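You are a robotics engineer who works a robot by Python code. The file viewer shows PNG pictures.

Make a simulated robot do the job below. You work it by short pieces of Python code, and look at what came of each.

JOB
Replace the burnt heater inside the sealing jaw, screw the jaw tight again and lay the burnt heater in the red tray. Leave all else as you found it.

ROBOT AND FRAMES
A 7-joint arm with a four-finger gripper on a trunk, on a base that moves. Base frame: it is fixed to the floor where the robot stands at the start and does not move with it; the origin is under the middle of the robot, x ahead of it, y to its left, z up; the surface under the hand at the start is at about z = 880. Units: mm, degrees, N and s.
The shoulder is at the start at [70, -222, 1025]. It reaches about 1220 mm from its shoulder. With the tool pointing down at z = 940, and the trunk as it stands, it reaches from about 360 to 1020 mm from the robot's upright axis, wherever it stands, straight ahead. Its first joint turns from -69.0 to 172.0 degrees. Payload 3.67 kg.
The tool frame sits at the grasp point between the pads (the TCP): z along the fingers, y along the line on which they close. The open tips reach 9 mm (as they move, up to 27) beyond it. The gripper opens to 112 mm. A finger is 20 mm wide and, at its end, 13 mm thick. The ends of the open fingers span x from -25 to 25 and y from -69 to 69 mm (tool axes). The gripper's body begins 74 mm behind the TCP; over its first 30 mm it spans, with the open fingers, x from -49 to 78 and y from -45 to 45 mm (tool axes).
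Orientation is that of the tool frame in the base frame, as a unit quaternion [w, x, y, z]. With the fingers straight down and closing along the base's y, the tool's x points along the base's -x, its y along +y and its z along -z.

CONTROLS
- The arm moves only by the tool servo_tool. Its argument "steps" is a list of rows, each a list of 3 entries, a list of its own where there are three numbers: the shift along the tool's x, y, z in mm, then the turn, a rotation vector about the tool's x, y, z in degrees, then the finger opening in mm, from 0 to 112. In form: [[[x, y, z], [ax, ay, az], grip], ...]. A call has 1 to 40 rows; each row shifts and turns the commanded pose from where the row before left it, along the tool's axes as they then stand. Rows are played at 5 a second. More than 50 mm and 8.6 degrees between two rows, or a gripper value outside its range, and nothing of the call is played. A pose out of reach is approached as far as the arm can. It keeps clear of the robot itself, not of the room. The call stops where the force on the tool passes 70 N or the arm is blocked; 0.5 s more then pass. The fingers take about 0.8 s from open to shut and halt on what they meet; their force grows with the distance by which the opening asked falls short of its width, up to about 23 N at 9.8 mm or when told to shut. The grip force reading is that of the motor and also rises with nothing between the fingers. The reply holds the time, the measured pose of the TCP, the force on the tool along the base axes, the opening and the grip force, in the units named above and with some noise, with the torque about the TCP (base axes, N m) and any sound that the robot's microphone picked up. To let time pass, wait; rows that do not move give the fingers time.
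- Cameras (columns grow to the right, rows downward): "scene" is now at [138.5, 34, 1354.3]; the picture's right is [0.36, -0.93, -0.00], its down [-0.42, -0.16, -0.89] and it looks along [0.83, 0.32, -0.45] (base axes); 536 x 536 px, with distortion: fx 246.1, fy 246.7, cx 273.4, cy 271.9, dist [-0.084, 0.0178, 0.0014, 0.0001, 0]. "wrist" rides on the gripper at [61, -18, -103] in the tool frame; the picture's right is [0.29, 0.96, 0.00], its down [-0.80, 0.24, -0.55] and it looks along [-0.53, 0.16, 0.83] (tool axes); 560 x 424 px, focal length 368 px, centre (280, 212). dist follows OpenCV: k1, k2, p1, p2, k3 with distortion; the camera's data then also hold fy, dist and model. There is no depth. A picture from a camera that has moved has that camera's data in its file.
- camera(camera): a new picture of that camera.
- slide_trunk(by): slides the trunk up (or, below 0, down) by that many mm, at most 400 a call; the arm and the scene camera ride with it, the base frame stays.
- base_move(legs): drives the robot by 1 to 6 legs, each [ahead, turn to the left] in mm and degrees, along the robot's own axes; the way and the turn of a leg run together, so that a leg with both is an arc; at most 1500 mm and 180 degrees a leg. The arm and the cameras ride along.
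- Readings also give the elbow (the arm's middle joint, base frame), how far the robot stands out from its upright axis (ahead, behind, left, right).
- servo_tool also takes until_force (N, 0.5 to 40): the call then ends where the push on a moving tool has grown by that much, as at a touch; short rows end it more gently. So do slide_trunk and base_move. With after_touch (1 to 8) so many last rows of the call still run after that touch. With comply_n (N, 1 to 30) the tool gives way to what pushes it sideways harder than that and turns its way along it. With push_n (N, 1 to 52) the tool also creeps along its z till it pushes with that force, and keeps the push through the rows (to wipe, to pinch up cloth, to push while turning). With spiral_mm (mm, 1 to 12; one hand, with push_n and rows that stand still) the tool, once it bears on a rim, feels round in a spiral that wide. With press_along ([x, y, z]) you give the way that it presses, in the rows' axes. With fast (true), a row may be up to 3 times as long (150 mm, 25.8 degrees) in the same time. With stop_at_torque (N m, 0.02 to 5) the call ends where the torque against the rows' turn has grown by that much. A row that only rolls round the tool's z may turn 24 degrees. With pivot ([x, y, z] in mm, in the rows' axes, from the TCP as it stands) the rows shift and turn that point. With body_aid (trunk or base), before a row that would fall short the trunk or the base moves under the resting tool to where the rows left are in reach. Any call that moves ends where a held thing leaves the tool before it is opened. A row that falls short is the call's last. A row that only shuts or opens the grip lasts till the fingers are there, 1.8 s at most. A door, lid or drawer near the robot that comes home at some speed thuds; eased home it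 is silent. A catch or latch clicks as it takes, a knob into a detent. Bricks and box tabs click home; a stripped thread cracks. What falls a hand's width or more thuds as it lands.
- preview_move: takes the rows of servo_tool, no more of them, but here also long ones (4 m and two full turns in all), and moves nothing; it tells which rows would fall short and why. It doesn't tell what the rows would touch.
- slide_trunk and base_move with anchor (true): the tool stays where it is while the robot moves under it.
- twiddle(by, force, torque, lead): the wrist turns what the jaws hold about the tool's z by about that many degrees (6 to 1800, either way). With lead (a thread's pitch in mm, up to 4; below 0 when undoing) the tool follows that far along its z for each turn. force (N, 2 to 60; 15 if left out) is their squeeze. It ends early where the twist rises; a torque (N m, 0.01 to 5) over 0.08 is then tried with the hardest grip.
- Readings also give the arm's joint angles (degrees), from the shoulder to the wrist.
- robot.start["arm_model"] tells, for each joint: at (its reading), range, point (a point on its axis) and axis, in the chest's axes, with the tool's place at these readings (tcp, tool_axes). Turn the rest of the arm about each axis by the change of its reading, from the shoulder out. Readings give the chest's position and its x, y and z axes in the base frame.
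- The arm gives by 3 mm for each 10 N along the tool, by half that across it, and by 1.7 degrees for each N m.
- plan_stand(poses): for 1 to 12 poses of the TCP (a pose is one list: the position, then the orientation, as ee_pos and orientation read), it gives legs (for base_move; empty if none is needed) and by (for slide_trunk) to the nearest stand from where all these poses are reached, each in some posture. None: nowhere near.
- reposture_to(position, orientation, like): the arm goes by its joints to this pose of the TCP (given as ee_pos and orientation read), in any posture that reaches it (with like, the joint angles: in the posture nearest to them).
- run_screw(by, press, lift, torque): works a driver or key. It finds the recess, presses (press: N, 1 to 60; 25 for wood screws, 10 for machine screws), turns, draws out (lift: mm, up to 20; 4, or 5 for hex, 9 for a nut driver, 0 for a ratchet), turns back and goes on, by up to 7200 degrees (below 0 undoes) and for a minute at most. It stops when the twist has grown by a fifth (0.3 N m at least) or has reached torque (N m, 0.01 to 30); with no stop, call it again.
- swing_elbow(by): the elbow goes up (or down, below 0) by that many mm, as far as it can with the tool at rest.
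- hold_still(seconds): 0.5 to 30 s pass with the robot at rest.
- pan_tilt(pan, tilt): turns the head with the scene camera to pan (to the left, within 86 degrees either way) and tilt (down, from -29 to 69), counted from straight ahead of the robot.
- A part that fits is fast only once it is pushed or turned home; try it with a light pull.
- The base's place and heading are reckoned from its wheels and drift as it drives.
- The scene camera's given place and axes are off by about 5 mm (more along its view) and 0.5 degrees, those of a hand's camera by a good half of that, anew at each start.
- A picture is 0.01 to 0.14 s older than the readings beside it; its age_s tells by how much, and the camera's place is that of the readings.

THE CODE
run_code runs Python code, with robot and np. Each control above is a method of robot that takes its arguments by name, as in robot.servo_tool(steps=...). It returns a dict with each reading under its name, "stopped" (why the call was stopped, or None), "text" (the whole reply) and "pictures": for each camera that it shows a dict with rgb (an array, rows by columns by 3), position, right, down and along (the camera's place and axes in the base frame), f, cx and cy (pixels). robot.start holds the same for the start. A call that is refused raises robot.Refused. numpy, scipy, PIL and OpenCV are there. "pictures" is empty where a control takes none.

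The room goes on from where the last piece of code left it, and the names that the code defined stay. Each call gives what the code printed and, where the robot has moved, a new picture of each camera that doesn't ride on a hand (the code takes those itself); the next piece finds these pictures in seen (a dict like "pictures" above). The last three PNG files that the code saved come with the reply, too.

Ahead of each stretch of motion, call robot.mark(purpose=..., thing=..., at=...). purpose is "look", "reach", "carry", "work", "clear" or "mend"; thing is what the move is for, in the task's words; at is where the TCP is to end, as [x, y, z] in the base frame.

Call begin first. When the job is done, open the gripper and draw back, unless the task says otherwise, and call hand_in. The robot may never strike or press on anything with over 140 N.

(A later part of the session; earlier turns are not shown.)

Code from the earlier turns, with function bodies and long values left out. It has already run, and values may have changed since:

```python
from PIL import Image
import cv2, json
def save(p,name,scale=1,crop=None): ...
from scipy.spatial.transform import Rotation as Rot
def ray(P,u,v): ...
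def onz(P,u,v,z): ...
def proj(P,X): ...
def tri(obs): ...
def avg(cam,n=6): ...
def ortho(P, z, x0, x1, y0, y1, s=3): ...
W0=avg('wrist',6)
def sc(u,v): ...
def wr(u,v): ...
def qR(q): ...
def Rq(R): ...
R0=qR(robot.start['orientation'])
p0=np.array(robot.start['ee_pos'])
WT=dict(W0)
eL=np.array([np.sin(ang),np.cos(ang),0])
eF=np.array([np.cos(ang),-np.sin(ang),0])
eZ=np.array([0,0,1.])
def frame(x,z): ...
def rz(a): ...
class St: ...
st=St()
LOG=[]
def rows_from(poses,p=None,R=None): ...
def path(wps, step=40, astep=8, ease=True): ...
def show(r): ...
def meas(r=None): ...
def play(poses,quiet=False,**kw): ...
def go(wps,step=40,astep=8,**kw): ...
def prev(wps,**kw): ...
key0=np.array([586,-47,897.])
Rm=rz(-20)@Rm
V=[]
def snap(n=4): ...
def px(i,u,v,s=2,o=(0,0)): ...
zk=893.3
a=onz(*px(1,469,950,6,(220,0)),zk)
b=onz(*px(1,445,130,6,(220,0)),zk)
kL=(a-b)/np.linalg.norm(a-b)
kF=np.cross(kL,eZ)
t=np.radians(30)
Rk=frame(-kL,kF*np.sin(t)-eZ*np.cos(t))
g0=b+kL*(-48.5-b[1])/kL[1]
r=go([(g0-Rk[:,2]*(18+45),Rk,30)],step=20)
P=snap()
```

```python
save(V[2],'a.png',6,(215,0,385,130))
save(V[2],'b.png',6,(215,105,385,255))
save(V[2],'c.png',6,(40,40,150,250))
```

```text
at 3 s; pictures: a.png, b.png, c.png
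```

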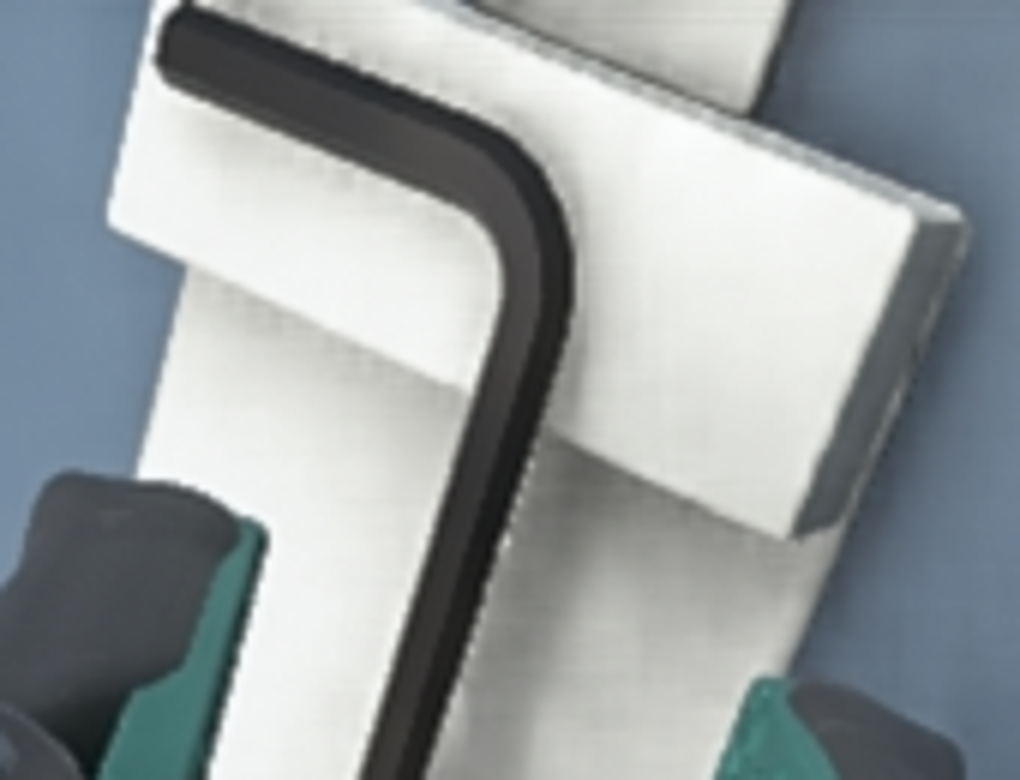

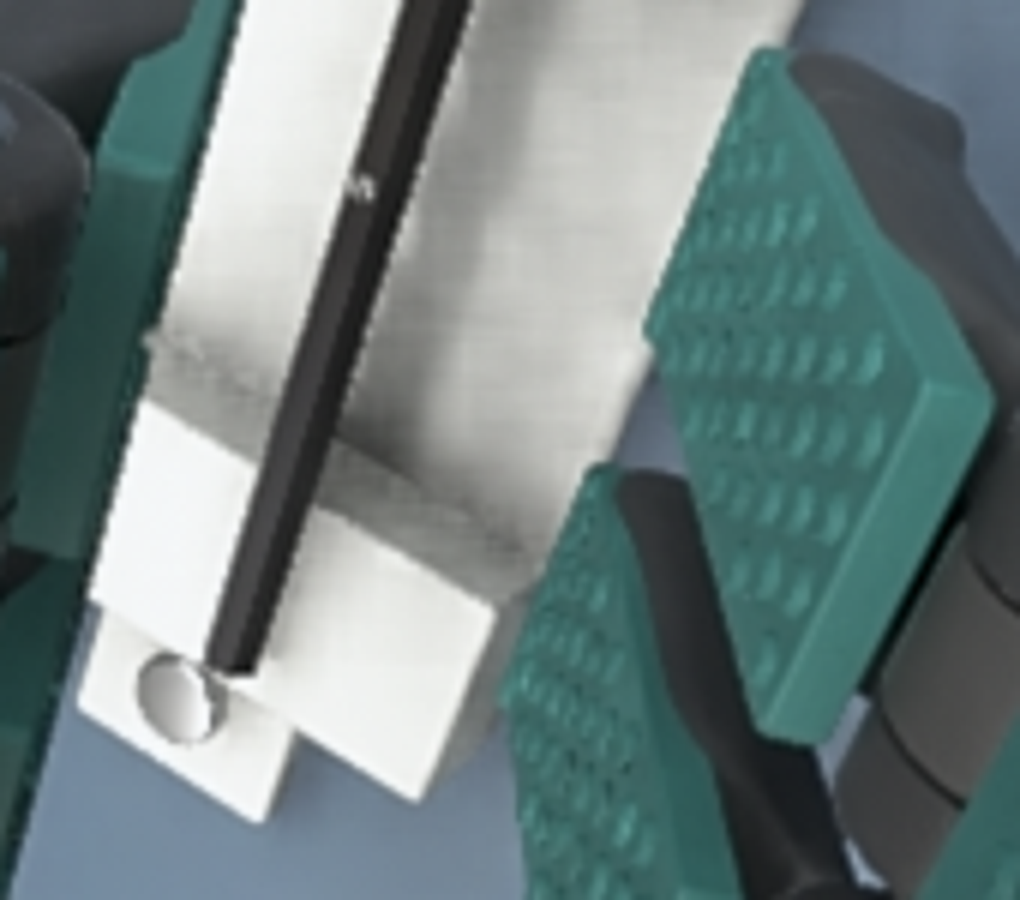

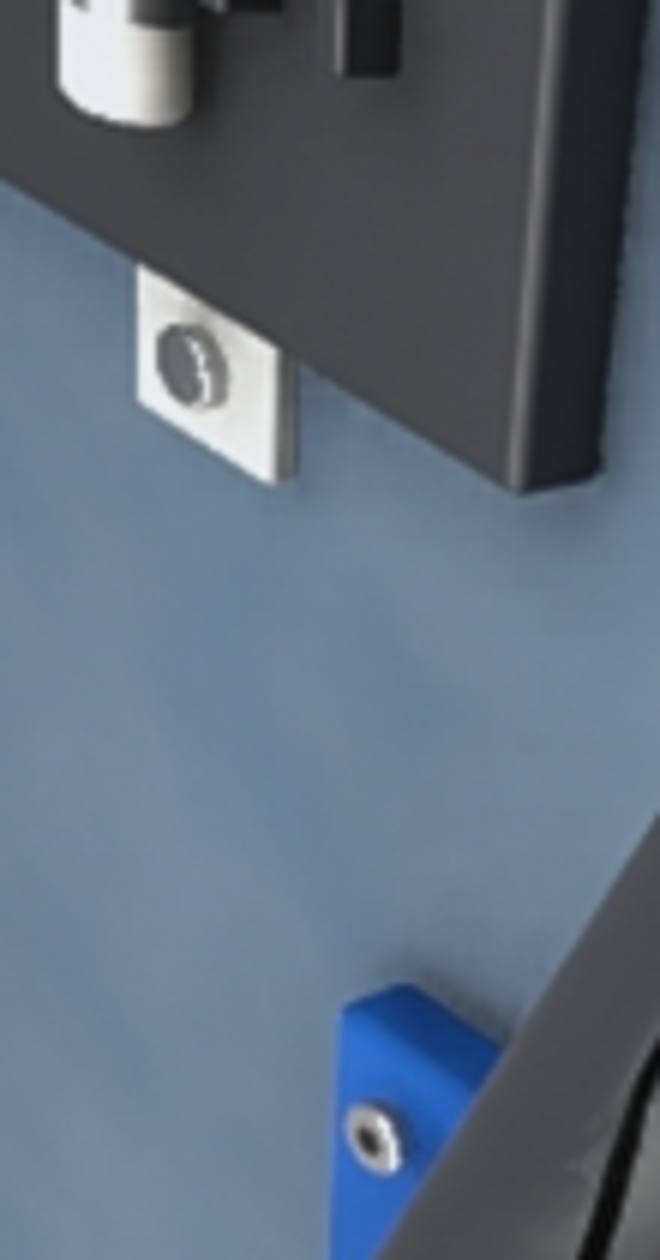

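```python
from scipy.optimize import least_squares
al=np.array([-0.5303,0.1600,0.8326]); al/=np.linalg.norm(al); rt=np.array([al[1],-al[0],0]); rt/=np.linalg.norm(rt)
Rc0=np.stack([rt,np.cross(al,rt),al],1); tc0=np.array([60.9,-18.4,-102.7])
OBS={}; FOBS=[]; EXTRA=[]
def ob(name,i,u,v,s=2,o=(0,0),sig=0.5): OBS.setdefault(name,{})[i]=(o[0]+(u+.5)/s-.5,o[1]+(v+.5)/s-.5,sig)
def fob(i,x,side,u,v,s=2,o=(0,0)): FOBS.append((i,x,side,o[0]+(u+.5)/s-.5,o[1]+(v+.5)/s-.5))
def camR(P):
    U,_,Vt=np.linalg.svd(np.stack([P['right'],P['down'],P['along']],1)); return U@Vt
def rv(v): return Rot.from_rotvec(np.radians(v)).as_matrix()
def lg(R): return np.degrees(Rot.from_matrix(R).as_rotvec())
L={}; B={}
def ba(verbose=True):
    global Rc,tc,WT,ZT
    names=[n for n in OBS if len(OBS[n])>=2]; vs=sorted({i for n in names for i in OBS[n]}); fv=sorted({f[0] for f in FOBS})
    x0=np.concatenate([np.zeros(6+3),np.zeros(6*len(vs)),np.concatenate([tri([(V[i],o[0],o[1]) for i,o in OBS[n].items()])[0] for n in names]),np.full(len(fv),20.)])
    pri={}
    for i in vs:
        P=V[i]; R2=camR(P)@Rc0.T; p2=P['position']-R2@tc0
        pri[i]=((P['p']+p2)/2, rv(lg(R2@P['R'].T)/2)@P['R'])
    def un(x):
        t=tc0+x[:3]; R=rv(x[3:6])@Rc0
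        T={i:(pri[i][0]+x[9+6*k:12+6*k],rv(x[12+6*k:15+6*k])@pri[i][1]) for k,i in enumerate(vs)}
        o=9+6*len(vs); X={n:x[o+3*k:o+3*k+3] for k,n in enumerate(names)}; zt=dict(zip(fv,x[o+3*len(names):]))
        return t,R,T,X,zt
    def pr(t,R,Xt):
        c=R.T@(Xt-t); return np.array([368.1*c[0]/c[2]+279.5,368.1*c[1]/c[2]+211.5])
    def res(x,rep=False):
        t,R,T,X,zt=un(x); r=[x[:3]/1.8,x[3:6]/0.3,x[6:9]/0.5]
        for k in range(len(vs)): r+= [x[9+6*k:12+6*k]/0.5,x[12+6*k:15+6*k]/0.1]
        for n in names:
            e=[(pr(t,R,T[i][1].T@(X[n]-T[i][0]))-o[:2])/o[2] for i,o in OBS[n].items()]; r+=e
            if rep: print(n,X[n].round(1),{i:round(float(np.linalg.norm(a)),1) for i,a in zip(OBS[n],e)})
        for (i,fx,sd,u,v) in FOBS:
            xx=np.sign(fx)*(abs(fx)+(x[6] if abs(fx)>10 else x[7]))
            r.append((pr(t,R,np.array([xx,sd*(V[i]['w']/2+x[8]),zt[i]]))-[u,v])/1.0)
        for f in EXTRA: r.append(np.atleast_1d(f(X)))
        return np.concatenate(r)
    s=least_squares(res,x0,loss='soft_l1',f_scale=2)
    tc,Rc,T,X,ZT=un(s.x); L.update(X)
    for i in vs:
        p,R=T[i]; C=R@Rc; B[i]=dict(rgb=V[i]['rgb'],position=p+R@tc,right=C[:,0],down=C[:,1],along=C[:,2],f=368.1,cx=279.5,cy=211.5,p=p,R=R)
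    WT=dict(position=tc,right=Rc[:,0],down=Rc[:,1],along=Rc[:,2],f=368.1,cx=279.5,cy=211.5)
    print('mount',s.x[:9].round(2),'zt',{V[i]['w']:round(z,1) for i,z in ZT.items()},'cost',round(s.cost,1))
    if verbose:
        res(s.x,True)
        for i in vs[-4:]: print(i,'true-cmd',(T[i][0]-V[i]['cp']).round(1),lg(T[i][1]@V[i]['cR'].T).round(2))
V[0]['w']=112.
k1=(6,(220,0)); a2=(6,(215,0)); b2=(6,(215,105)); c2=(6,(40,40)); j1=(8,(145,220)); w1=(6,(300,110))
ob('hbolt',0,567,32);ob('hbolt',1,414,1040,*k1);ob('hbolt',2,175,697,*b2)
ob('hb_fl',0,510,89);ob('hb_fl',1,141,963,*k1);ob('hb_fl',2,89,597,*b2)
ob('hb_fi',0,463,64);ob('hb_fi',1,128,777,*k1);ob('hb_fi',2,141,396,*b2)
ob('hb_nl',1,659,985,*k1);ob('hb_nl',2,418,803,*b2)
ob('hb_ni',1,663,794,*k1);ob('hb_ni',2,496,608,*b2)
ob('tab_f',0,577,70);ob('tab_f',1,324,1099,*k1);ob('tab_f',2,76,707,*b2)
ob('tab_n',0,602,15);ob('tab_n',1,511,1109,*k1);ob('tab_n',2,260,825,*b2)
ob('rb_fi',1,74,181,*k1);ob('rb_fi',2,106,223,*a2)
ob('rb_ni',1,686,162,*k1);ob('rb_ni',2,788,541,*a2)
ob('five',1,451,512,*k1);ob('five',2,361,187,*b2)
ob('pb_n',0,666,209);ob('pb_n',1,737,303,*j1)
ob('pb_f',0,598,321);ob('pb_f',1,164,247,*j1);ob('pb_f',2,369,1137,*c2)
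ob('capRn',0,260,177,*w1);ob('capRn',1,484,678,*j1)
ob('btab_n',0,445,310);ob('btab_n',2,276,486,*c2)
ob('btab_f',0,429,347);ob('btab_f',2,137,401,*c2)
ob('bplate_ln',0,437,212);ob('bplate_ln',2,517,490,*c2)
for x,sd,u,v in[(25,1,921,330),(5,1,865,420),(-5,1,835,464),(-25,1,790,540),(25,-1,242,125),(5,-1,237,250),(-5,-1,230,305),(-25,-1,227,405)]: fob(0,x,sd,u,v)
for x,sd,u,v in[(25,1,846,290),(5,1,797,381),(-5,1,772,424),(-25,1,732,497),(25,-1,334,133),(5,-1,321,250),(-5,-1,313,300),(-25,-1,304,392)]: fob(1,x,sd,u,v)
for x,sd,u,v in[(25,1,753,45),(5,1,641,331),(-5,1,588,465),(-25,1,497,700)]: fob(2,x,sd,u,v,*b2)
fob(2,25,-1,268,525,*a2)
ba()
def bx(i,u,v,s=2,o=(0,0)): return (B[i],o[0]+(u+.5)/s-.5,o[1]+(v+.5)/s-.5)
zk=L['five'][2]-2.5
save(np.hstack([ortho(B[i],zk,560,625,-110,10,8).transpose(1,0,2)[::-1] for i in(1,2)]),'o.png')
save(ortho(B[2],zk,560,625,-110,10,9),'o2.png')
```

```text
mount [-0.72 -0.   -0.95  0.18  0.05 -0.03 -0.15  0.11  0.12] zt {112.0: np.float64(9.2), 90.0: np.float64(18.5), 29.8: np.float64(26.8)} cost 355.3
hbolt [603.4  15.4 885. ] {0: 0.4, 1: 1.9, 2: 0.9}
hb_fl [631.7   9.4 865.1] {0: 26.2, 1: 26.1, 2: 35.8}
hb_fi [628.3 -14.4 862.6] {0: 25.3, 1: 25.3, 2: 35.4}
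hb_nl [571.1   8.1 895.8] {1: 1.1, 2: 0.8}
hb_ni [567.2 -13.5 896.4] {1: 0.8, 2: 0.6}
tab_f [616.8  23.5 882. ] {0: 1.5, 1: 1.0, 2: 1.0}
tab_n [593.6  27.5 882.1] {0: 0.6, 1: 0.7, 2: 0.5}
rb_fi [614.6 -82.9 896. ] {1: 0.2, 2: 0.1}
rb_ni [555.9 -72.4 896.8] {1: 0.5, 2: 0.4}
five [582.7 -46.4 901.7] {1: 0.1, 2: 0.1}
pb_n [659.2  80.6 894. ] {0: 0.2, 1: 0.2}
pb_f [722.4  68.4 894.3] {0: 0.1, 1: 0.2, 2: 0.1}
capRn [672.9  89.6 939. ] {0: 0.4, 1: 0.3}
btab_n [745.   -7.6 881.9] {0: 0.2, 2: 0.2}
btab_f [768.7 -11.8 882.5] {0: 1.2, 2: 0.7}
bplate_ln [692.9 -22.1 890.9] {0: 2.2, 2: 1.0}
0 true-cmd [ 0.7 -0.7  0.3] [ 0.06 -0.03 -0.05]
1 true-cmd [-0.1 -1.   1.3] [-0.11  0.01  0.08]
2 true-cmd [ 0.9 -0.3  1.1] [ 0.09 -0.22  0.17]
at 3 s; pictures: o.png, o2.png
```

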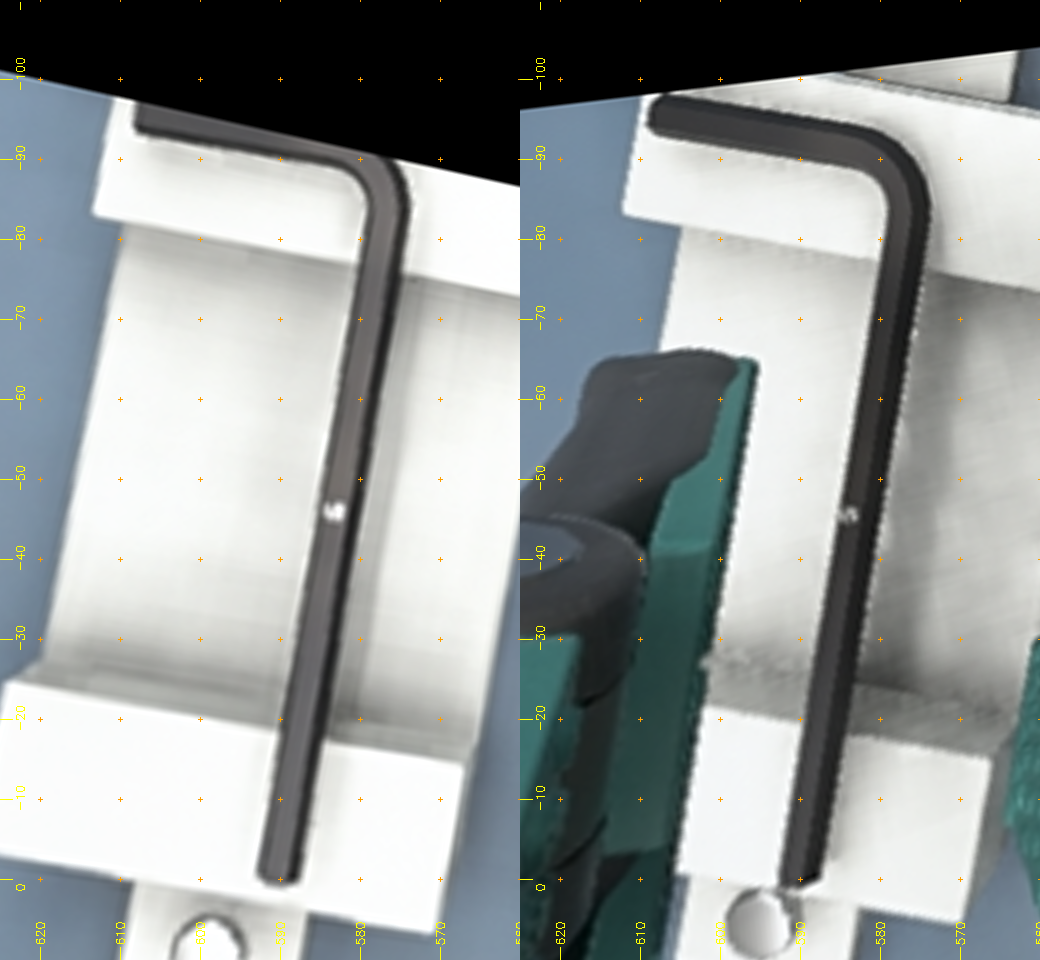

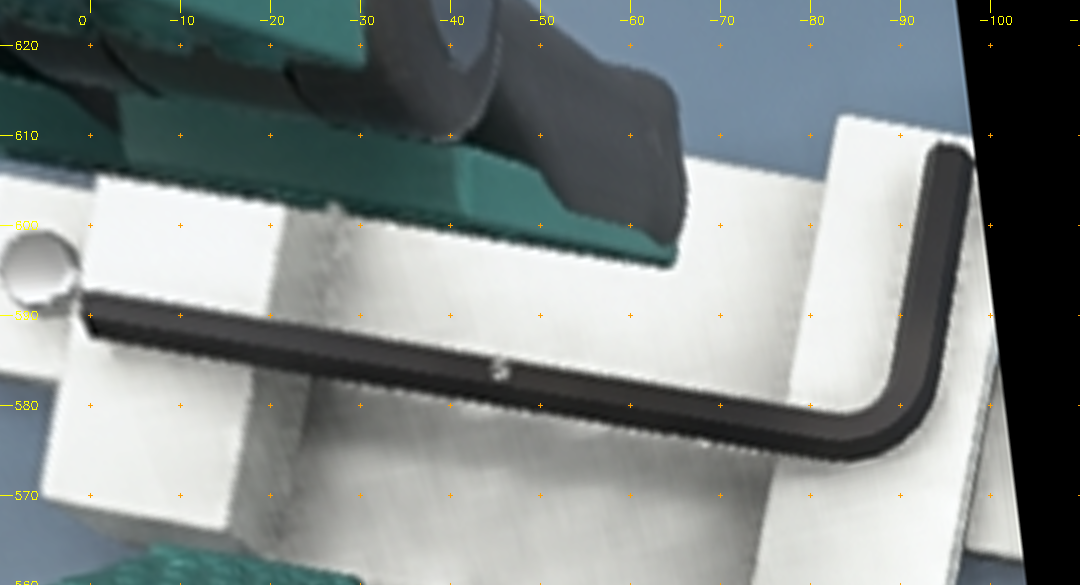

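```python
del OBS['hb_fl'][2]; del OBS['hb_fi'][2]
ba(False); print({k:L[k].round(1) for k in('five','hb_ni','rb_ni','hb_fi','tab_n')})
def onplane(P,u,v,q,n):
    o,d=ray(P,u,v); return o+d*((q-o)@n)/(d@n)
print('floor',onplane(*bx(2,440,500,*b2),L['hb_ni'],kL),onplane(*bx(2,540,572,*b2),L['hb_ni'],kL))
zk=(L['five'][2]-2.5+L['hb_ni'][2]+2.5)/2
A=np.array([590.2,0.3,zk]); C=np.array([575.1,-90.3,zk]); kL=(A-C)/np.linalg.norm(A-C); kF=np.cross(kL,eZ); print(np.degrees(np.arctan2(kL[0],kL[1])),zk)
t=np.radians(30); Rk=frame(-kL,kF*np.sin(t)-eZ*np.cos(t))
pk=C+kL*41.5-Rk[:,2]*18.0
off=B[2]['p']-V[2]['cp']; print(off,pk)
r=go([(pk-off-Rk[:,2]*16,Rk,10)],step=8)
P=snap(); save(P,'w.png',2)
```

```text
mount [-0.48  0.67 -0.88  0.41 -0.03  0.08 -0.13  0.11  0.11] zt {112.0: np.float64(9.4), 90.0: np.float64(18.6), 29.8: np.float64(26.8)} cost 13.4
{'five': array([583.3, -46.3, 900.9]), 'hb_ni': array([567.7, -13.2, 895.8]), 'rb_ni': array([556.4, -72.3, 895.4]), 'hb_fi': array([626.8, -23.9, 894. ]), 'tab_n': array([593.7,  26.8, 883.2])}
floor [579.4922569  -15.22857935 884.66502337] [567.96775169 -13.25716186 886.9489877 ]
9.46232220802563 898.3268485602168
[ 0.86857127 -0.45586543  1.08073387] [573.04501266 -47.88506128 913.91530583]
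{'t': 4.6, 'ee_pos': [563.8, -46.4, 926.5], 'wrist_force': [-0.2, -0.2, 0.7], 'moment': [-0.01, -0.03, -0.03], 'width': 10.1, 'grip_force': 0.1, 'joint angles': [165.1, -2.4, 27.9, 136.4, -80.8, -22.1, 21.3], 'stopped': None}
   joints allow a turn about the tool's z of: [160.0, -190.0]
   err [-0.5 -0.3 -0.2] [ 0.37 -0.13 -0.09]
view 3
at 5 s; pictures: scene, w.png
```

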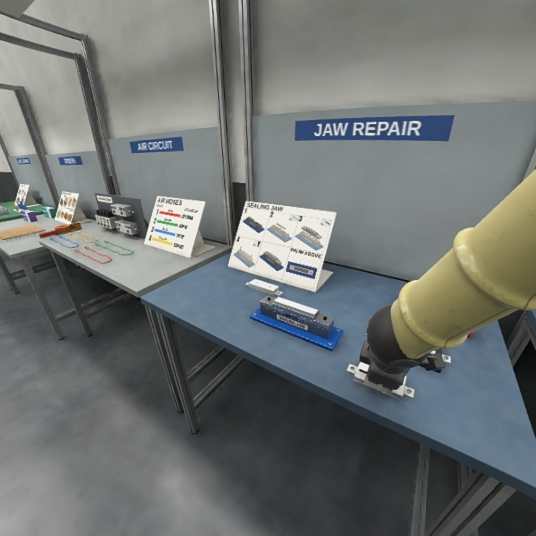

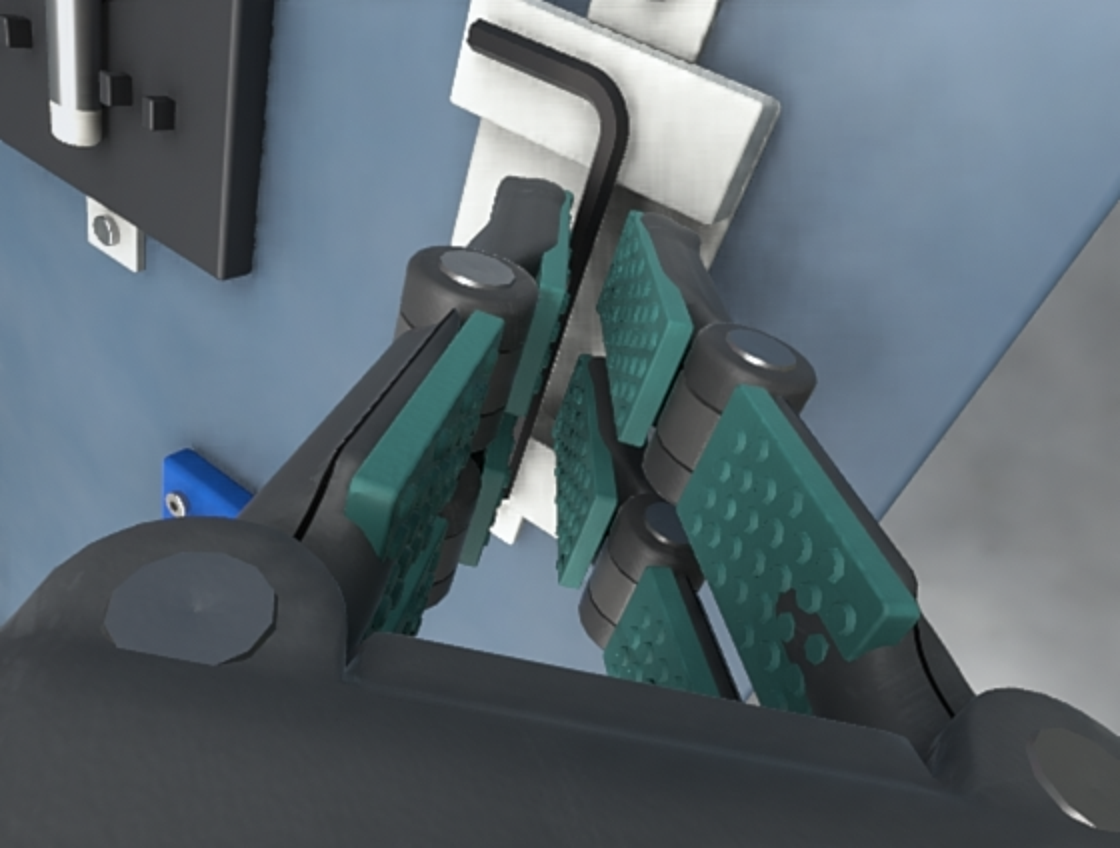

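```python
ob('rb_fi',3,450,101,sig=.7);ob('rb_ni',3,712,226,sig=.7);ob('tab_n',3,510,545,sig=.7);ob('pb_f',3,174,505,sig=.7);ob('btab_n',3,137,272,sig=.7);ob('btab_f',3,88,241,sig=.7);ob('bplate_ln',3,221,279,sig=.7)
fob(3,25,1,630,211);fob(3,5,1,596,313);fob(3,-5,1,582,355);fob(3,25,-1,574,195)
ba()
def mark_pts(P,pts,s,crop,name,col=(255,0,0)):
    im=np.array(Image.fromarray(P['rgb']).crop(crop).resize(((crop[2]-crop[0])*s,(crop[3]-crop[1])*s),Image.BICUBIC))
    for u,v in proj(P,pts): cv2.circle(im,(int(round((u+.5-crop[0])*s-.5)),int(round((v+.5-crop[1])*s-.5))),2,col,-1)
    if name: save(im,name)
    return im
zk=(L['five'][2]-2.5+L['hb_ni'][2]+2.5)/2
a=onz(*bx(3,589,226),zk); b=onz(*bx(3,611,150),zk); c=onz(*bx(3,490,41),zk); d=onz(*bx(3,570,73),zk)
for X in(a,b,c,d,L['rb_ni'],L['hb_ni']): print(X.round(1),(B[3]['R'].T@(X-B[3]['p'])).round(1))
_=mark_pts(B[3],[C+kL*s for s in range(0,93,4)]+[C+kF*s for s in np.linspace(0,33.3,8)],6,(215,0,385,170),'a.png')
```

```text
mount [-0.44  0.5  -0.74  0.35 -0.01  0.07 -0.09  0.06  0.18] zt {112.0: np.float64(9.6), 90.0: np.float64(18.9), 29.8: np.float64(27.2), 10.1: np.float64(25.5)} cost 16.8
hbolt [603.4  15.  885.2] {0: 0.9, 1: 1.2, 2: 0.3}
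hb_fl [630.3  -2.5 895.4] {0: 0.3, 1: 0.3}
hb_fi [626.8 -23.7 893.2] {0: 0.3, 1: 0.2}
hb_nl [571.5   8.5 894.7] {1: 0.5, 2: 0.4}
hb_ni [567.6 -13.  895. ] {1: 0.2, 2: 0.2}
tab_f [616.9  23.1 882.2] {0: 0.7, 1: 0.6, 2: 0.2}
tab_n [593.6  27.1 882.4] {0: 0.1, 1: 0.2, 2: 0.6, 3: 0.5}
rb_fi [615.3 -82.9 894.2] {1: 0.5, 2: 0.0, 3: 0.5}
rb_ni [556.3 -72.2 894.3] {1: 0.3, 2: 0.3, 3: 0.3}
five [583.2 -46.1 900.1] {1: 0.4, 2: 0.3}
pb_n [659.   79.5 895.3] {0: 0.2, 1: 0.2}
pb_f [722.1  67.8 894.9] {0: 0.7, 1: 0.8, 2: 0.4, 3: 0.7}
capRn [672.6  88.7 939.8] {0: 0.4, 1: 0.4}
btab_n [744.7  -8.1 882.2] {0: 0.4, 2: 0.3, 3: 0.1}
btab_f [768.5 -12.3 882.8] {0: 0.6, 2: 0.3, 3: 0.0}
bplate_ln [692.9 -22.4 890.8] {0: 1.3, 2: 0.7, 3: 0.2}
0 true-cmd [ 0.7 -0.7  0.3] [ 0.04 -0.03  0.  ]
1 true-cmd [-0.2 -0.8  1.2] [-0.14 -0.02  0.08]
2 true-cmd [ 0.5 -0.4  0.9] [ 0.16 -0.17  0.15]
3 true-cmd [ 0.7 -0.8 -0.1] [ 0.32 -0.15 -0.11]
[578.7 -67.2 897.5] [17.9 -0.1 33.5]
[576.9 -81.3 897.5] [32.2 -0.6 33.7]
[604.7 -94.9 897.5] [ 41.  -26.4  48.5]
[587.2 -92.3 897.5] [ 41.3 -11.1  39.7]
[556.3 -72.2 894.3] [26.6 19.8 25.6]
[567.6 -13.  895. ] [-33.7  18.6  26. ]
at 5 s; pictures: a.png
```

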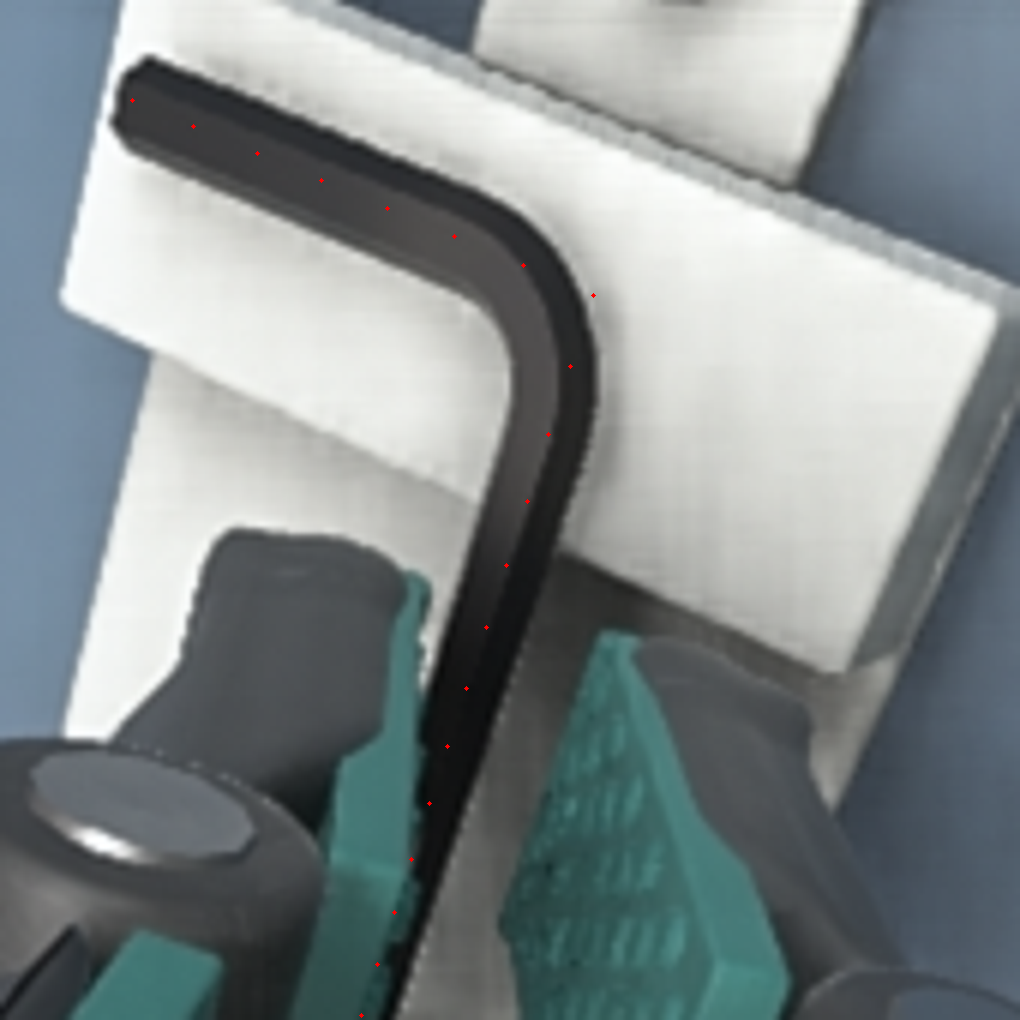

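```python
r=go([(st.p+Rk[:,2]*16.3,Rk,10)],step=3,until_force=4)
if not r['stopped']:
    r=play([(st.p,st.R,0)]*3)
    P=snap(); save(P,'w.png',2)
```

```text
{'t': 6.6, 'ee_pos': [571.7, -48.8, 914.3], 'wrist_force': [-0.2, -0.1, 1.6], 'moment': [-0.03, 0.02, -0.02], 'width': 10.1, 'grip_force': 0.0, 'joint angles': [162.2, -0.8, 28.4, 135.9, -86.0, -24.4, 25.3], 'stopped': "stopped in row 6: the force on the tool changed by as much as was asked; the commanded pose now lies on the row's line, as far along as the tool got"}
   joints allow a turn about the tool's z of: [120.0, -190.0] | stopped in row 6: the force on the tool changed by as much as was asked; the commanded pose now lies on the row's line, as far along as the tool got
   err [-0.6 -1.3  1.7] [ 0.21 -0.12 -0.14]
at 7 s; pictures: scene
```

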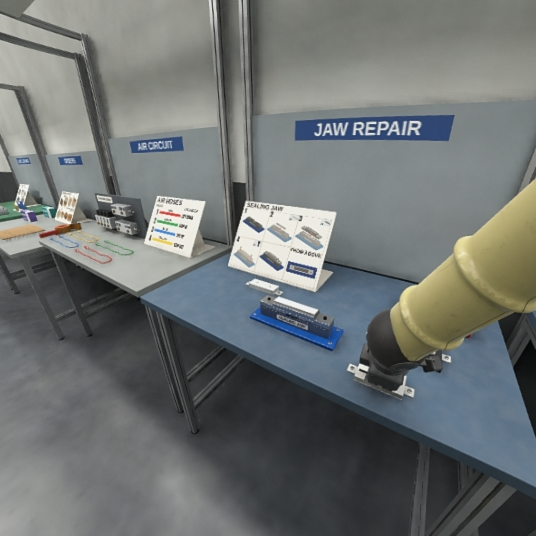

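```python
def on_path(poses,p0_,R0_,r):
    p,R=meas(r); best=None; a,Ra=p0_,R0_
    for (b,Rb,g) in poses:
        w=lg(Rb@Ra.T)
        for t in np.linspace(0,1,41):
            q=a+(b-a)*t; Q=rv(w*t)@Ra; e=np.linalg.norm(q-p)**2+(3*np.linalg.norm(lg(Q@R.T)))**2
            if best is None or e<best[0]: best=(e,q,Q,g)
        a,Ra=b,Rb
    return best[1:]
def play(poses,quiet=False,**kw):
    rows=rows_from(poses); r=robot.servo_tool(steps=rows,**kw); st.last=r; LOG.append(r)
    if 'push_n' in kw or 'comply_n' in kw: st.p,st.R=meas(r); st.g=poses[-1][2]
    elif r['stopped']: st.p,st.R,st.g=on_path(poses,st.p,st.R,r)
    else: st.p,st.R,st.g=poses[-1][0].copy(),poses[-1][1].copy(),poses[-1][2]
    if not quiet or r['stopped']:
        show(r); p,R=meas(r); print('   err',(p-poses[-1][0]).round(1),lg(R@poses[-1][1].T).round(2))
    return r
st.p,st.R,st.g=on_path([(V[3]['cp']+Rk[:,2]*16.3,Rk,10)],V[3]['cp'],Rk,r); print((st.p-V[3]['cp'])@Rk[:,2])
q=st.p+Rk[:,2]*1.2
r=play([(st.p,Rk,7),(q,Rk,7),(q,Rk,0),(q,Rk,0),(q,Rk,0)])
KEYPICK=(st.p.copy(),st.R.copy()); KEYPICKM=meas()
P=snap(); save(P,'w.png',2)
```

```text
14.67000000000003
{'t': 8.0, 'ee_pos': [571.9, -48.9, 914.2], 'wrist_force': [0.7, -0.3, 2.9], 'moment': [0.0, -0.06, 0.03], 'width': 5.7, 'grip_force': 21.6, 'joint angles': [162.2, -1.0, 28.3, 135.9, -86.3, -24.3, 25.5], 'stopped': None}
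   mean force: [-0.08, 0.01, 3.16] | joints allow a turn about the tool's z of: [120.0, -190.0]
   err [-0.2 -1.5  1.3] [ 0.08 -0.19  0.  ]
view 4
at 8 s; pictures: scene, w.png
```

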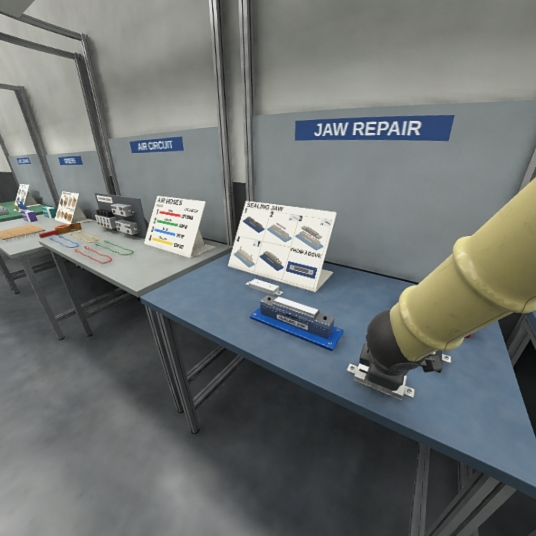

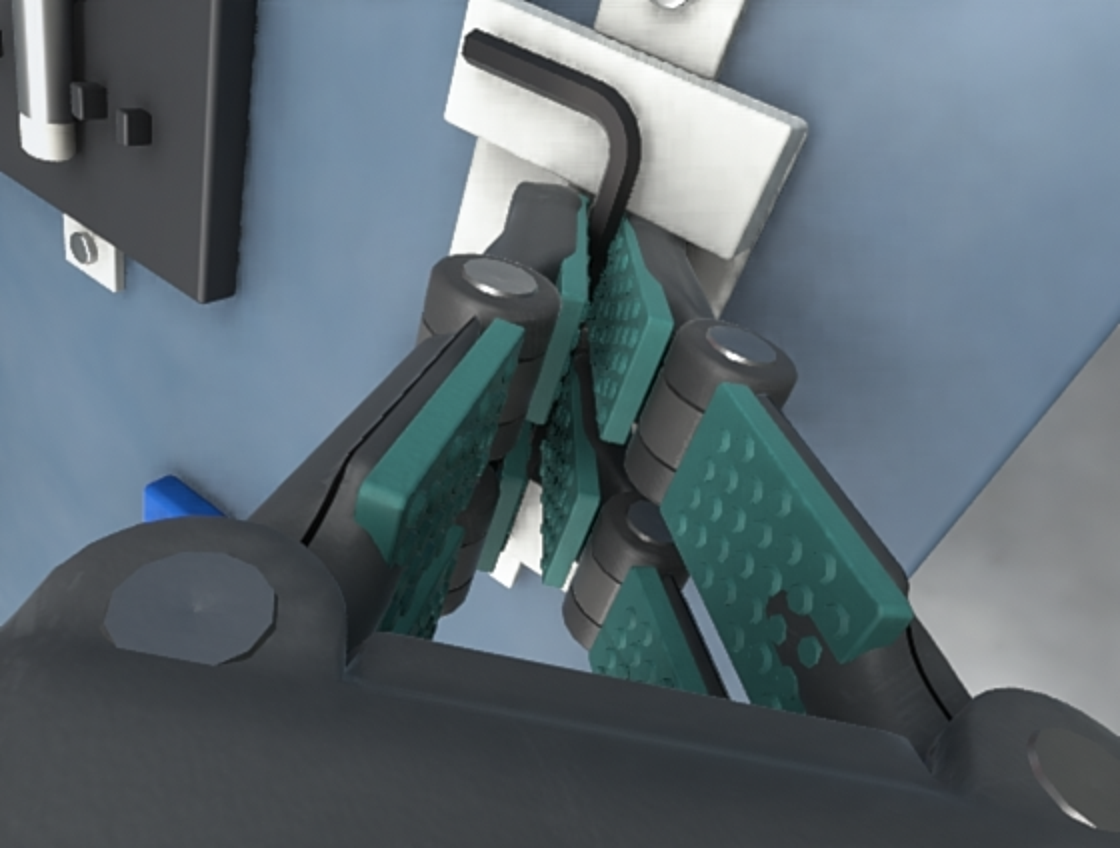

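```python
ob('rb_fi',4,444,116,sig=.7);ob('rb_ni',4,731,259,sig=.7);ob('tab_n',4,509,588,sig=.7);ob('btab_n',4,116,293,sig=.7);ob('btab_f',4,65,260,sig=.7);ob('bplate_ln',4,202,302,sig=.7)
ba(False)
a=onz(*bx(4,604,222),zk); b=onz(*bx(4,619,180),zk); c=onz(*bx(4,484,51),zk); d=onz(*bx(4,580,90),zk); e=onz(*bx(4,469,45),zk)
for X in(a,b,c,d,e): print(X.round(1),(B[4]['R'].T@(X-B[4]['p'])).round(1))
sR=onz(*bx(0,307,362,*w1),945.5); print('screwR',sR)
AM=robot.start['arm_model']
def fk(q,ch=None):
    ch=np.array(st.last['chest position']) if ch is None else ch
    R=np.eye(3);t=np.zeros(3);pts=[]
    for i in range(7):
        a=np.array(AM['axis'][i]);a=a/np.linalg.norm(a);p=np.array(AM['point'][i]);pts.append(R@p+t+ch)
        Q=rv(a*(q[i]-AM['at'][i])); t=R@(p-Q@p)+t; R=R@Q
    return R@np.array(AM['tcp'])+t+ch,R@np.array(AM['tool_axes']).T,pts
def ik(p,R,q0,w=0.02):
    lo,hi=np.array(AM['range']).T; q0=np.clip(np.array(q0,float),lo+.1,hi-.1)
    def f(q):
        a,A_,_=fk(q); return np.concatenate([a-p,lg(A_@R.T)*4,(q-q0)*w*np.array([2,2,2,1,.5,.5,.5])])
    s=least_squares(f,q0,bounds=(lo,hi)); return s.x.round(0),round(float(np.linalg.norm(s.fun[:6])),1)
print(fk(st.last['joint angles'])[0],st.last['ee_pos'],st.last['chest position'],st.last['elbow'])
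def Rh(h,dn=30): 
    d=np.radians(dn); return rz(h)@frame([0,1,0],[np.cos(d),0,-np.sin(d)])
TIP=np.array([41,-29,35.5])
for q in ([165,0,28,125,0,20,90],[165,0,28,125,-120,-30,170],[120,40,60,125,-60,-40,120]):
  for h in(-10,10,30,50,70,90):
    q,e=ik(sR-Rh(h)@TIP,Rh(h),q); print(h,q,e,fk(q)[2][3].round())
for h in (10,35,60):
    prev([(st.p+eZ*40,Rk,0),(np.array([640,20,1040.]),Rh(h),0),(sR+eZ*20-Rh(h)@TIP,Rh(h),0)])
```

```text
mount [-0.58  0.51 -0.69  0.36  0.05  0.07 -0.1   0.06  0.18] zt {112.0: np.float64(9.7), 90.0: np.float64(19.0), 29.8: np.float64(27.3), 10.1: np.float64(25.6)} cost 19.6
[577.9 -73.5 897.5] [23.8  0.2 18.9]
[576.6 -80.7 897.5] [31.2  0.3 18.8]
[605.1 -95.6 897.5] [ 41.1 -26.2  34.2]
[586.1 -92.7 897.5] [41.4 -9.5 24.5]
[608.2 -96.1 897.5] [ 41.  -28.9  35.8]
screwR [695.21503475 104.1627347  945.5       ]
[573.76771743 -48.55195232 914.35499528] [571.9, -48.9, 914.2] [1.0, -0.7, 1024.6] [260.7, -192.4, 1510.9]
-10 [160. -12.  37. 125.  70.  46.  54.] 0.0 [ 271.  -92. 1488.]
10 [159.  -6.  31. 129.  38.  36.  63.] 0.0 [ 285. -149. 1494.]
30 [156.   1.  26. 128.   1.  29.  76.] 0.0 [ 312. -215. 1487.]
50 [152.   8.  23. 123. -47.  24. 102.] 0.0 [ 343. -280. 1465.]
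70 [148.   7.  20. 114. -94.  34. 134.] 0.0 [ 374. -273. 1446.]
90 [ 143.    6.   18.  103. -117.   50.  144.] 0.0 [ 411. -265. 1418.]
-10 [170. -23.  24. 118. -46. -13. 172.] 76.9 [ 186.   -5. 1485.]
10 [168. -23.  22. 129.  16.  27.  99.] 0.0 [ 202.   -6. 1481.]
30 [163. -16.  16. 128. -25.  33. 116.] 0.0 [ 250.  -69. 1490.]
50 [157. -12.  10. 123. -58.  42. 127.] 0.0 [ 302. -108. 1478.]
70 [152. -10.   6. 114. -83.  53. 134.] 0.0 [ 343. -128. 1459.]
90 [ 146.  -10.    5.  103. -101.   66.  137.] 0.0 [ 387. -129. 1428.]
-10 [  78.   20.  110.  126. -155. -115.  172.] 22.8 [ 563. -368.  933.]
10 [  78.   26.  112.  129. -150. -100.  163.] 0.0 [ 545. -419.  938.]
30 [  77.   34.  114.  128. -140.  -77.  148.] 0.0 [ 513. -485.  938.]
50 [  76.   39.  115.  123. -122.  -58.  125.] 0.0 [ 487. -524.  937.]
70 [ 76.  39. 116. 114. -95. -50.  92.] 0.0 [ 487. -524.  938.]
90 [ 76.  35. 117. 103. -70. -56.  61.] 0.0 [ 506. -494.  933.]
every row is in reach
every row is in reach
every row is in reach
at 8 s; pictures: scene
```

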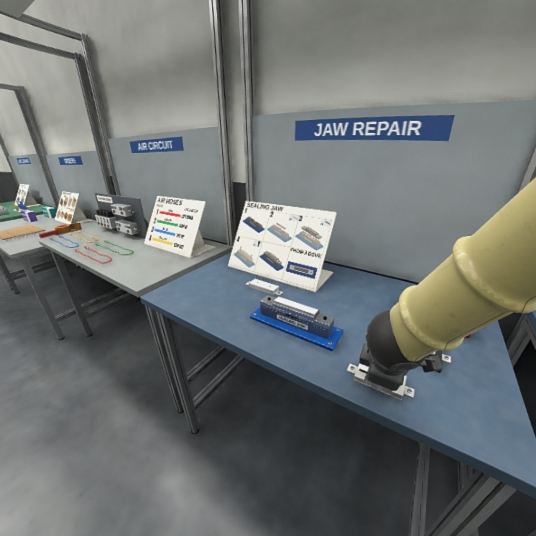

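```python
TIP=np.array([41.1,-28.9,35.7])
q1,e1=ik(st.p+eZ*90,Rk,st.last['joint angles']); h=10
p2=sR+eZ*25-Rh(h)@TIP+Rh(h)[:,0]*8-rz(h)[:,0]*15
q2,e2=ik(p2,Rh(h),[159,-6,31,129,38,36,63]); print(q1,e1,q2,e2,p2)
for t in np.linspace(0,1,11):
    p,R,pts=fk(q1+(q2-q1)*t); print(p.round(),(p+R@TIP).round(),(p+R@[78,-18,-103]).round(),pts[3].round())
print(proj(WT,[Rh(h).T@(sR-p2),TIP]))
```

```text
[170.   5.  31. 133. -63. -31.   1.] 0.0 [162.  -5.  33. 130.  42.  34.  60.] 0.0 [ 669.97373857   66.1013923  1013.37813417]
[ 570.  -49. 1005.] [605. -97. 989.] [ 521. -119. 1103.] [ 192. -249. 1531.]
[559. -16. 991.] [585. -64. 962.] [ 503.  -98. 1075.] [ 199. -239. 1530.]
[555.  16. 983.] [569. -28. 943.] [ 486.  -71. 1052.] [ 206. -230. 1528.]
[556.  46. 981.] [560.   9. 931.] [ 474.  -39. 1036.] [ 213. -221. 1526.]
[564.  72. 983.] [559.  46. 927.] [ 467.   -4. 1025.] [ 220. -212. 1524.]
[577.  91. 988.] [566.  78. 929.] [ 466.   30. 1021.] [ 227. -203. 1522.]
[594. 103. 994.] [580. 104. 934.] [ 473.   63. 1022.] [ 233. -193. 1519.]
[ 614.  107. 1000.] [600. 122. 942.] [ 487.   90. 1026.] [ 240. -184. 1516.]
[ 634.  101. 1005.] [625. 129. 951.] [ 507.  111. 1032.] [ 247. -175. 1513.]
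[ 652.   87. 1008.] [650. 125. 958.] [ 531.  122. 1039.] [ 253. -166. 1510.]
[ 666.   66. 1007.] [674. 109. 964.] [ 556.  125. 1045.] [ 260. -157. 1506.]
[[202.32296647  24.21983827]
 [234.31804865  22.02519381]]
at 8 s; pictures: none, as the robot has not moved
```

```python
h=10
p2=sR+eZ*35-Rh(h)@TIP+Rh(h)[:,0]*18-rz(h)[:,0]*8
print(proj(WT,[Rh(h).T@(sR-p2)]))
robot.mark(purpose='carry',thing='hex key to the right screw',at=list(sR-Rh(h)@TIP))
r=go([(st.p+eZ*12,Rk,0,6),(st.p+eZ*105+[10,0,0],Rk,0,32)])
def repost(p,R,like):
    r=robot.reposture_to(position=[float(v) for v in p],orientation=[float(v) for v in Rq(R)],like=[float(v) for v in like]); st.last=r; LOG.append(r)
    if r['stopped']: st.p,st.R=meas(r)
    else: st.p,st.R=np.array(p,float),R.copy()
    show(r); a,A_=meas(r); print('   err',(a-p).round(1),lg(A_@R.T).round(2)); return r
if not r['stopped']:
    r=repost(p2,Rh(h),q2)
    P=snap(8); save(P,'w.png',2)
```

```text
[[168.05023234  41.11454214]]
{'t': 9.5, 'ee_pos': [582.5, -48.0, 1019.3], 'wrist_force': [-0.7, 0.0, -1.4], 'moment': [-0.02, 0.0, 0.0], 'width': 5.7, 'grip_force': 21.2, 'joint angles': [162.5, 16.3, 39.3, 131.0, -72.4, -44.7, 5.6], 'stopped': None}
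   joints allow a turn about the tool's z of: [170.0, -180.0]
   err [ 0.4 -0.6  1.4] [ 0.1  -0.03 -0.  ]
{'t': 14.2, 'ee_pos': [673.9, 78.1, 1023.3], 'wrist_force': [-0.1, 0.2, 0.4], 'moment': [-0.04, 0.0, 0.0], 'width': 5.7, 'grip_force': 21.6, 'joint angles': [162.9, -6.1, 33.4, 127.9, 45.2, 33.2, 58.0], 'stopped': None}
   err [-1.2  0.9 -0.1] [-0.17 -0.17 -0.27]
view 5
at 14 s; pictures: scene, w.png
```

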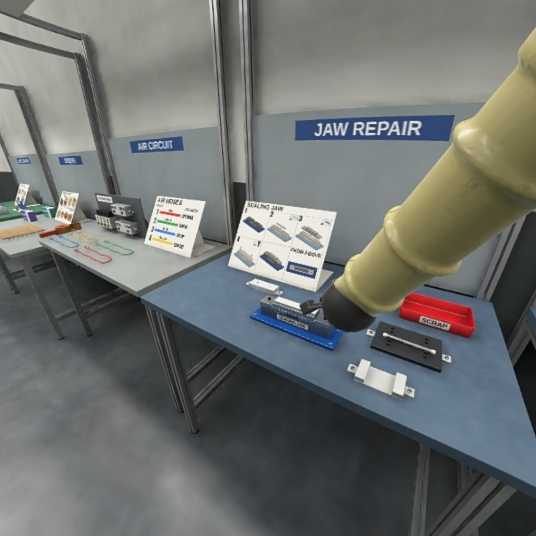

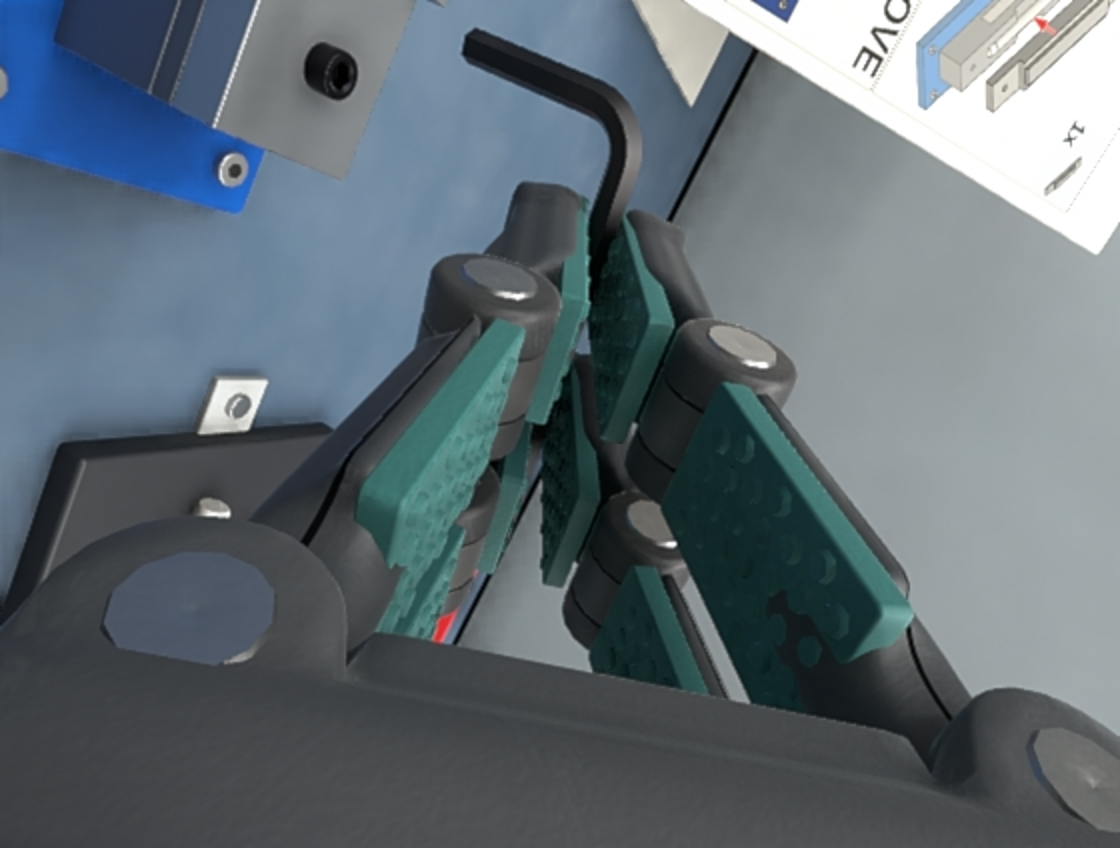

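```python
def gam(P,g=0.5,mx=255):
    Q=dict(P); Q['rgb']=(255*np.clip(P['rgb']/mx,0,1)**g).astype(np.uint8); return Q
V[5]['rgb']=avg('wrist',20)['rgb']
save(gam(V[5],.6,160),'a.png',20,(142,12,192,60))
save(V[5],'b.png',5,(15,0,235,125))
im=Image.fromarray(V[5]['rgb']).crop((420,0,560,130)).resize((980,910),Image.BICUBIC).rotate(90+25,Image.BICUBIC); im.save('c.png')
```

```text
at 14 s; pictures: a.png, b.png, c.png
```

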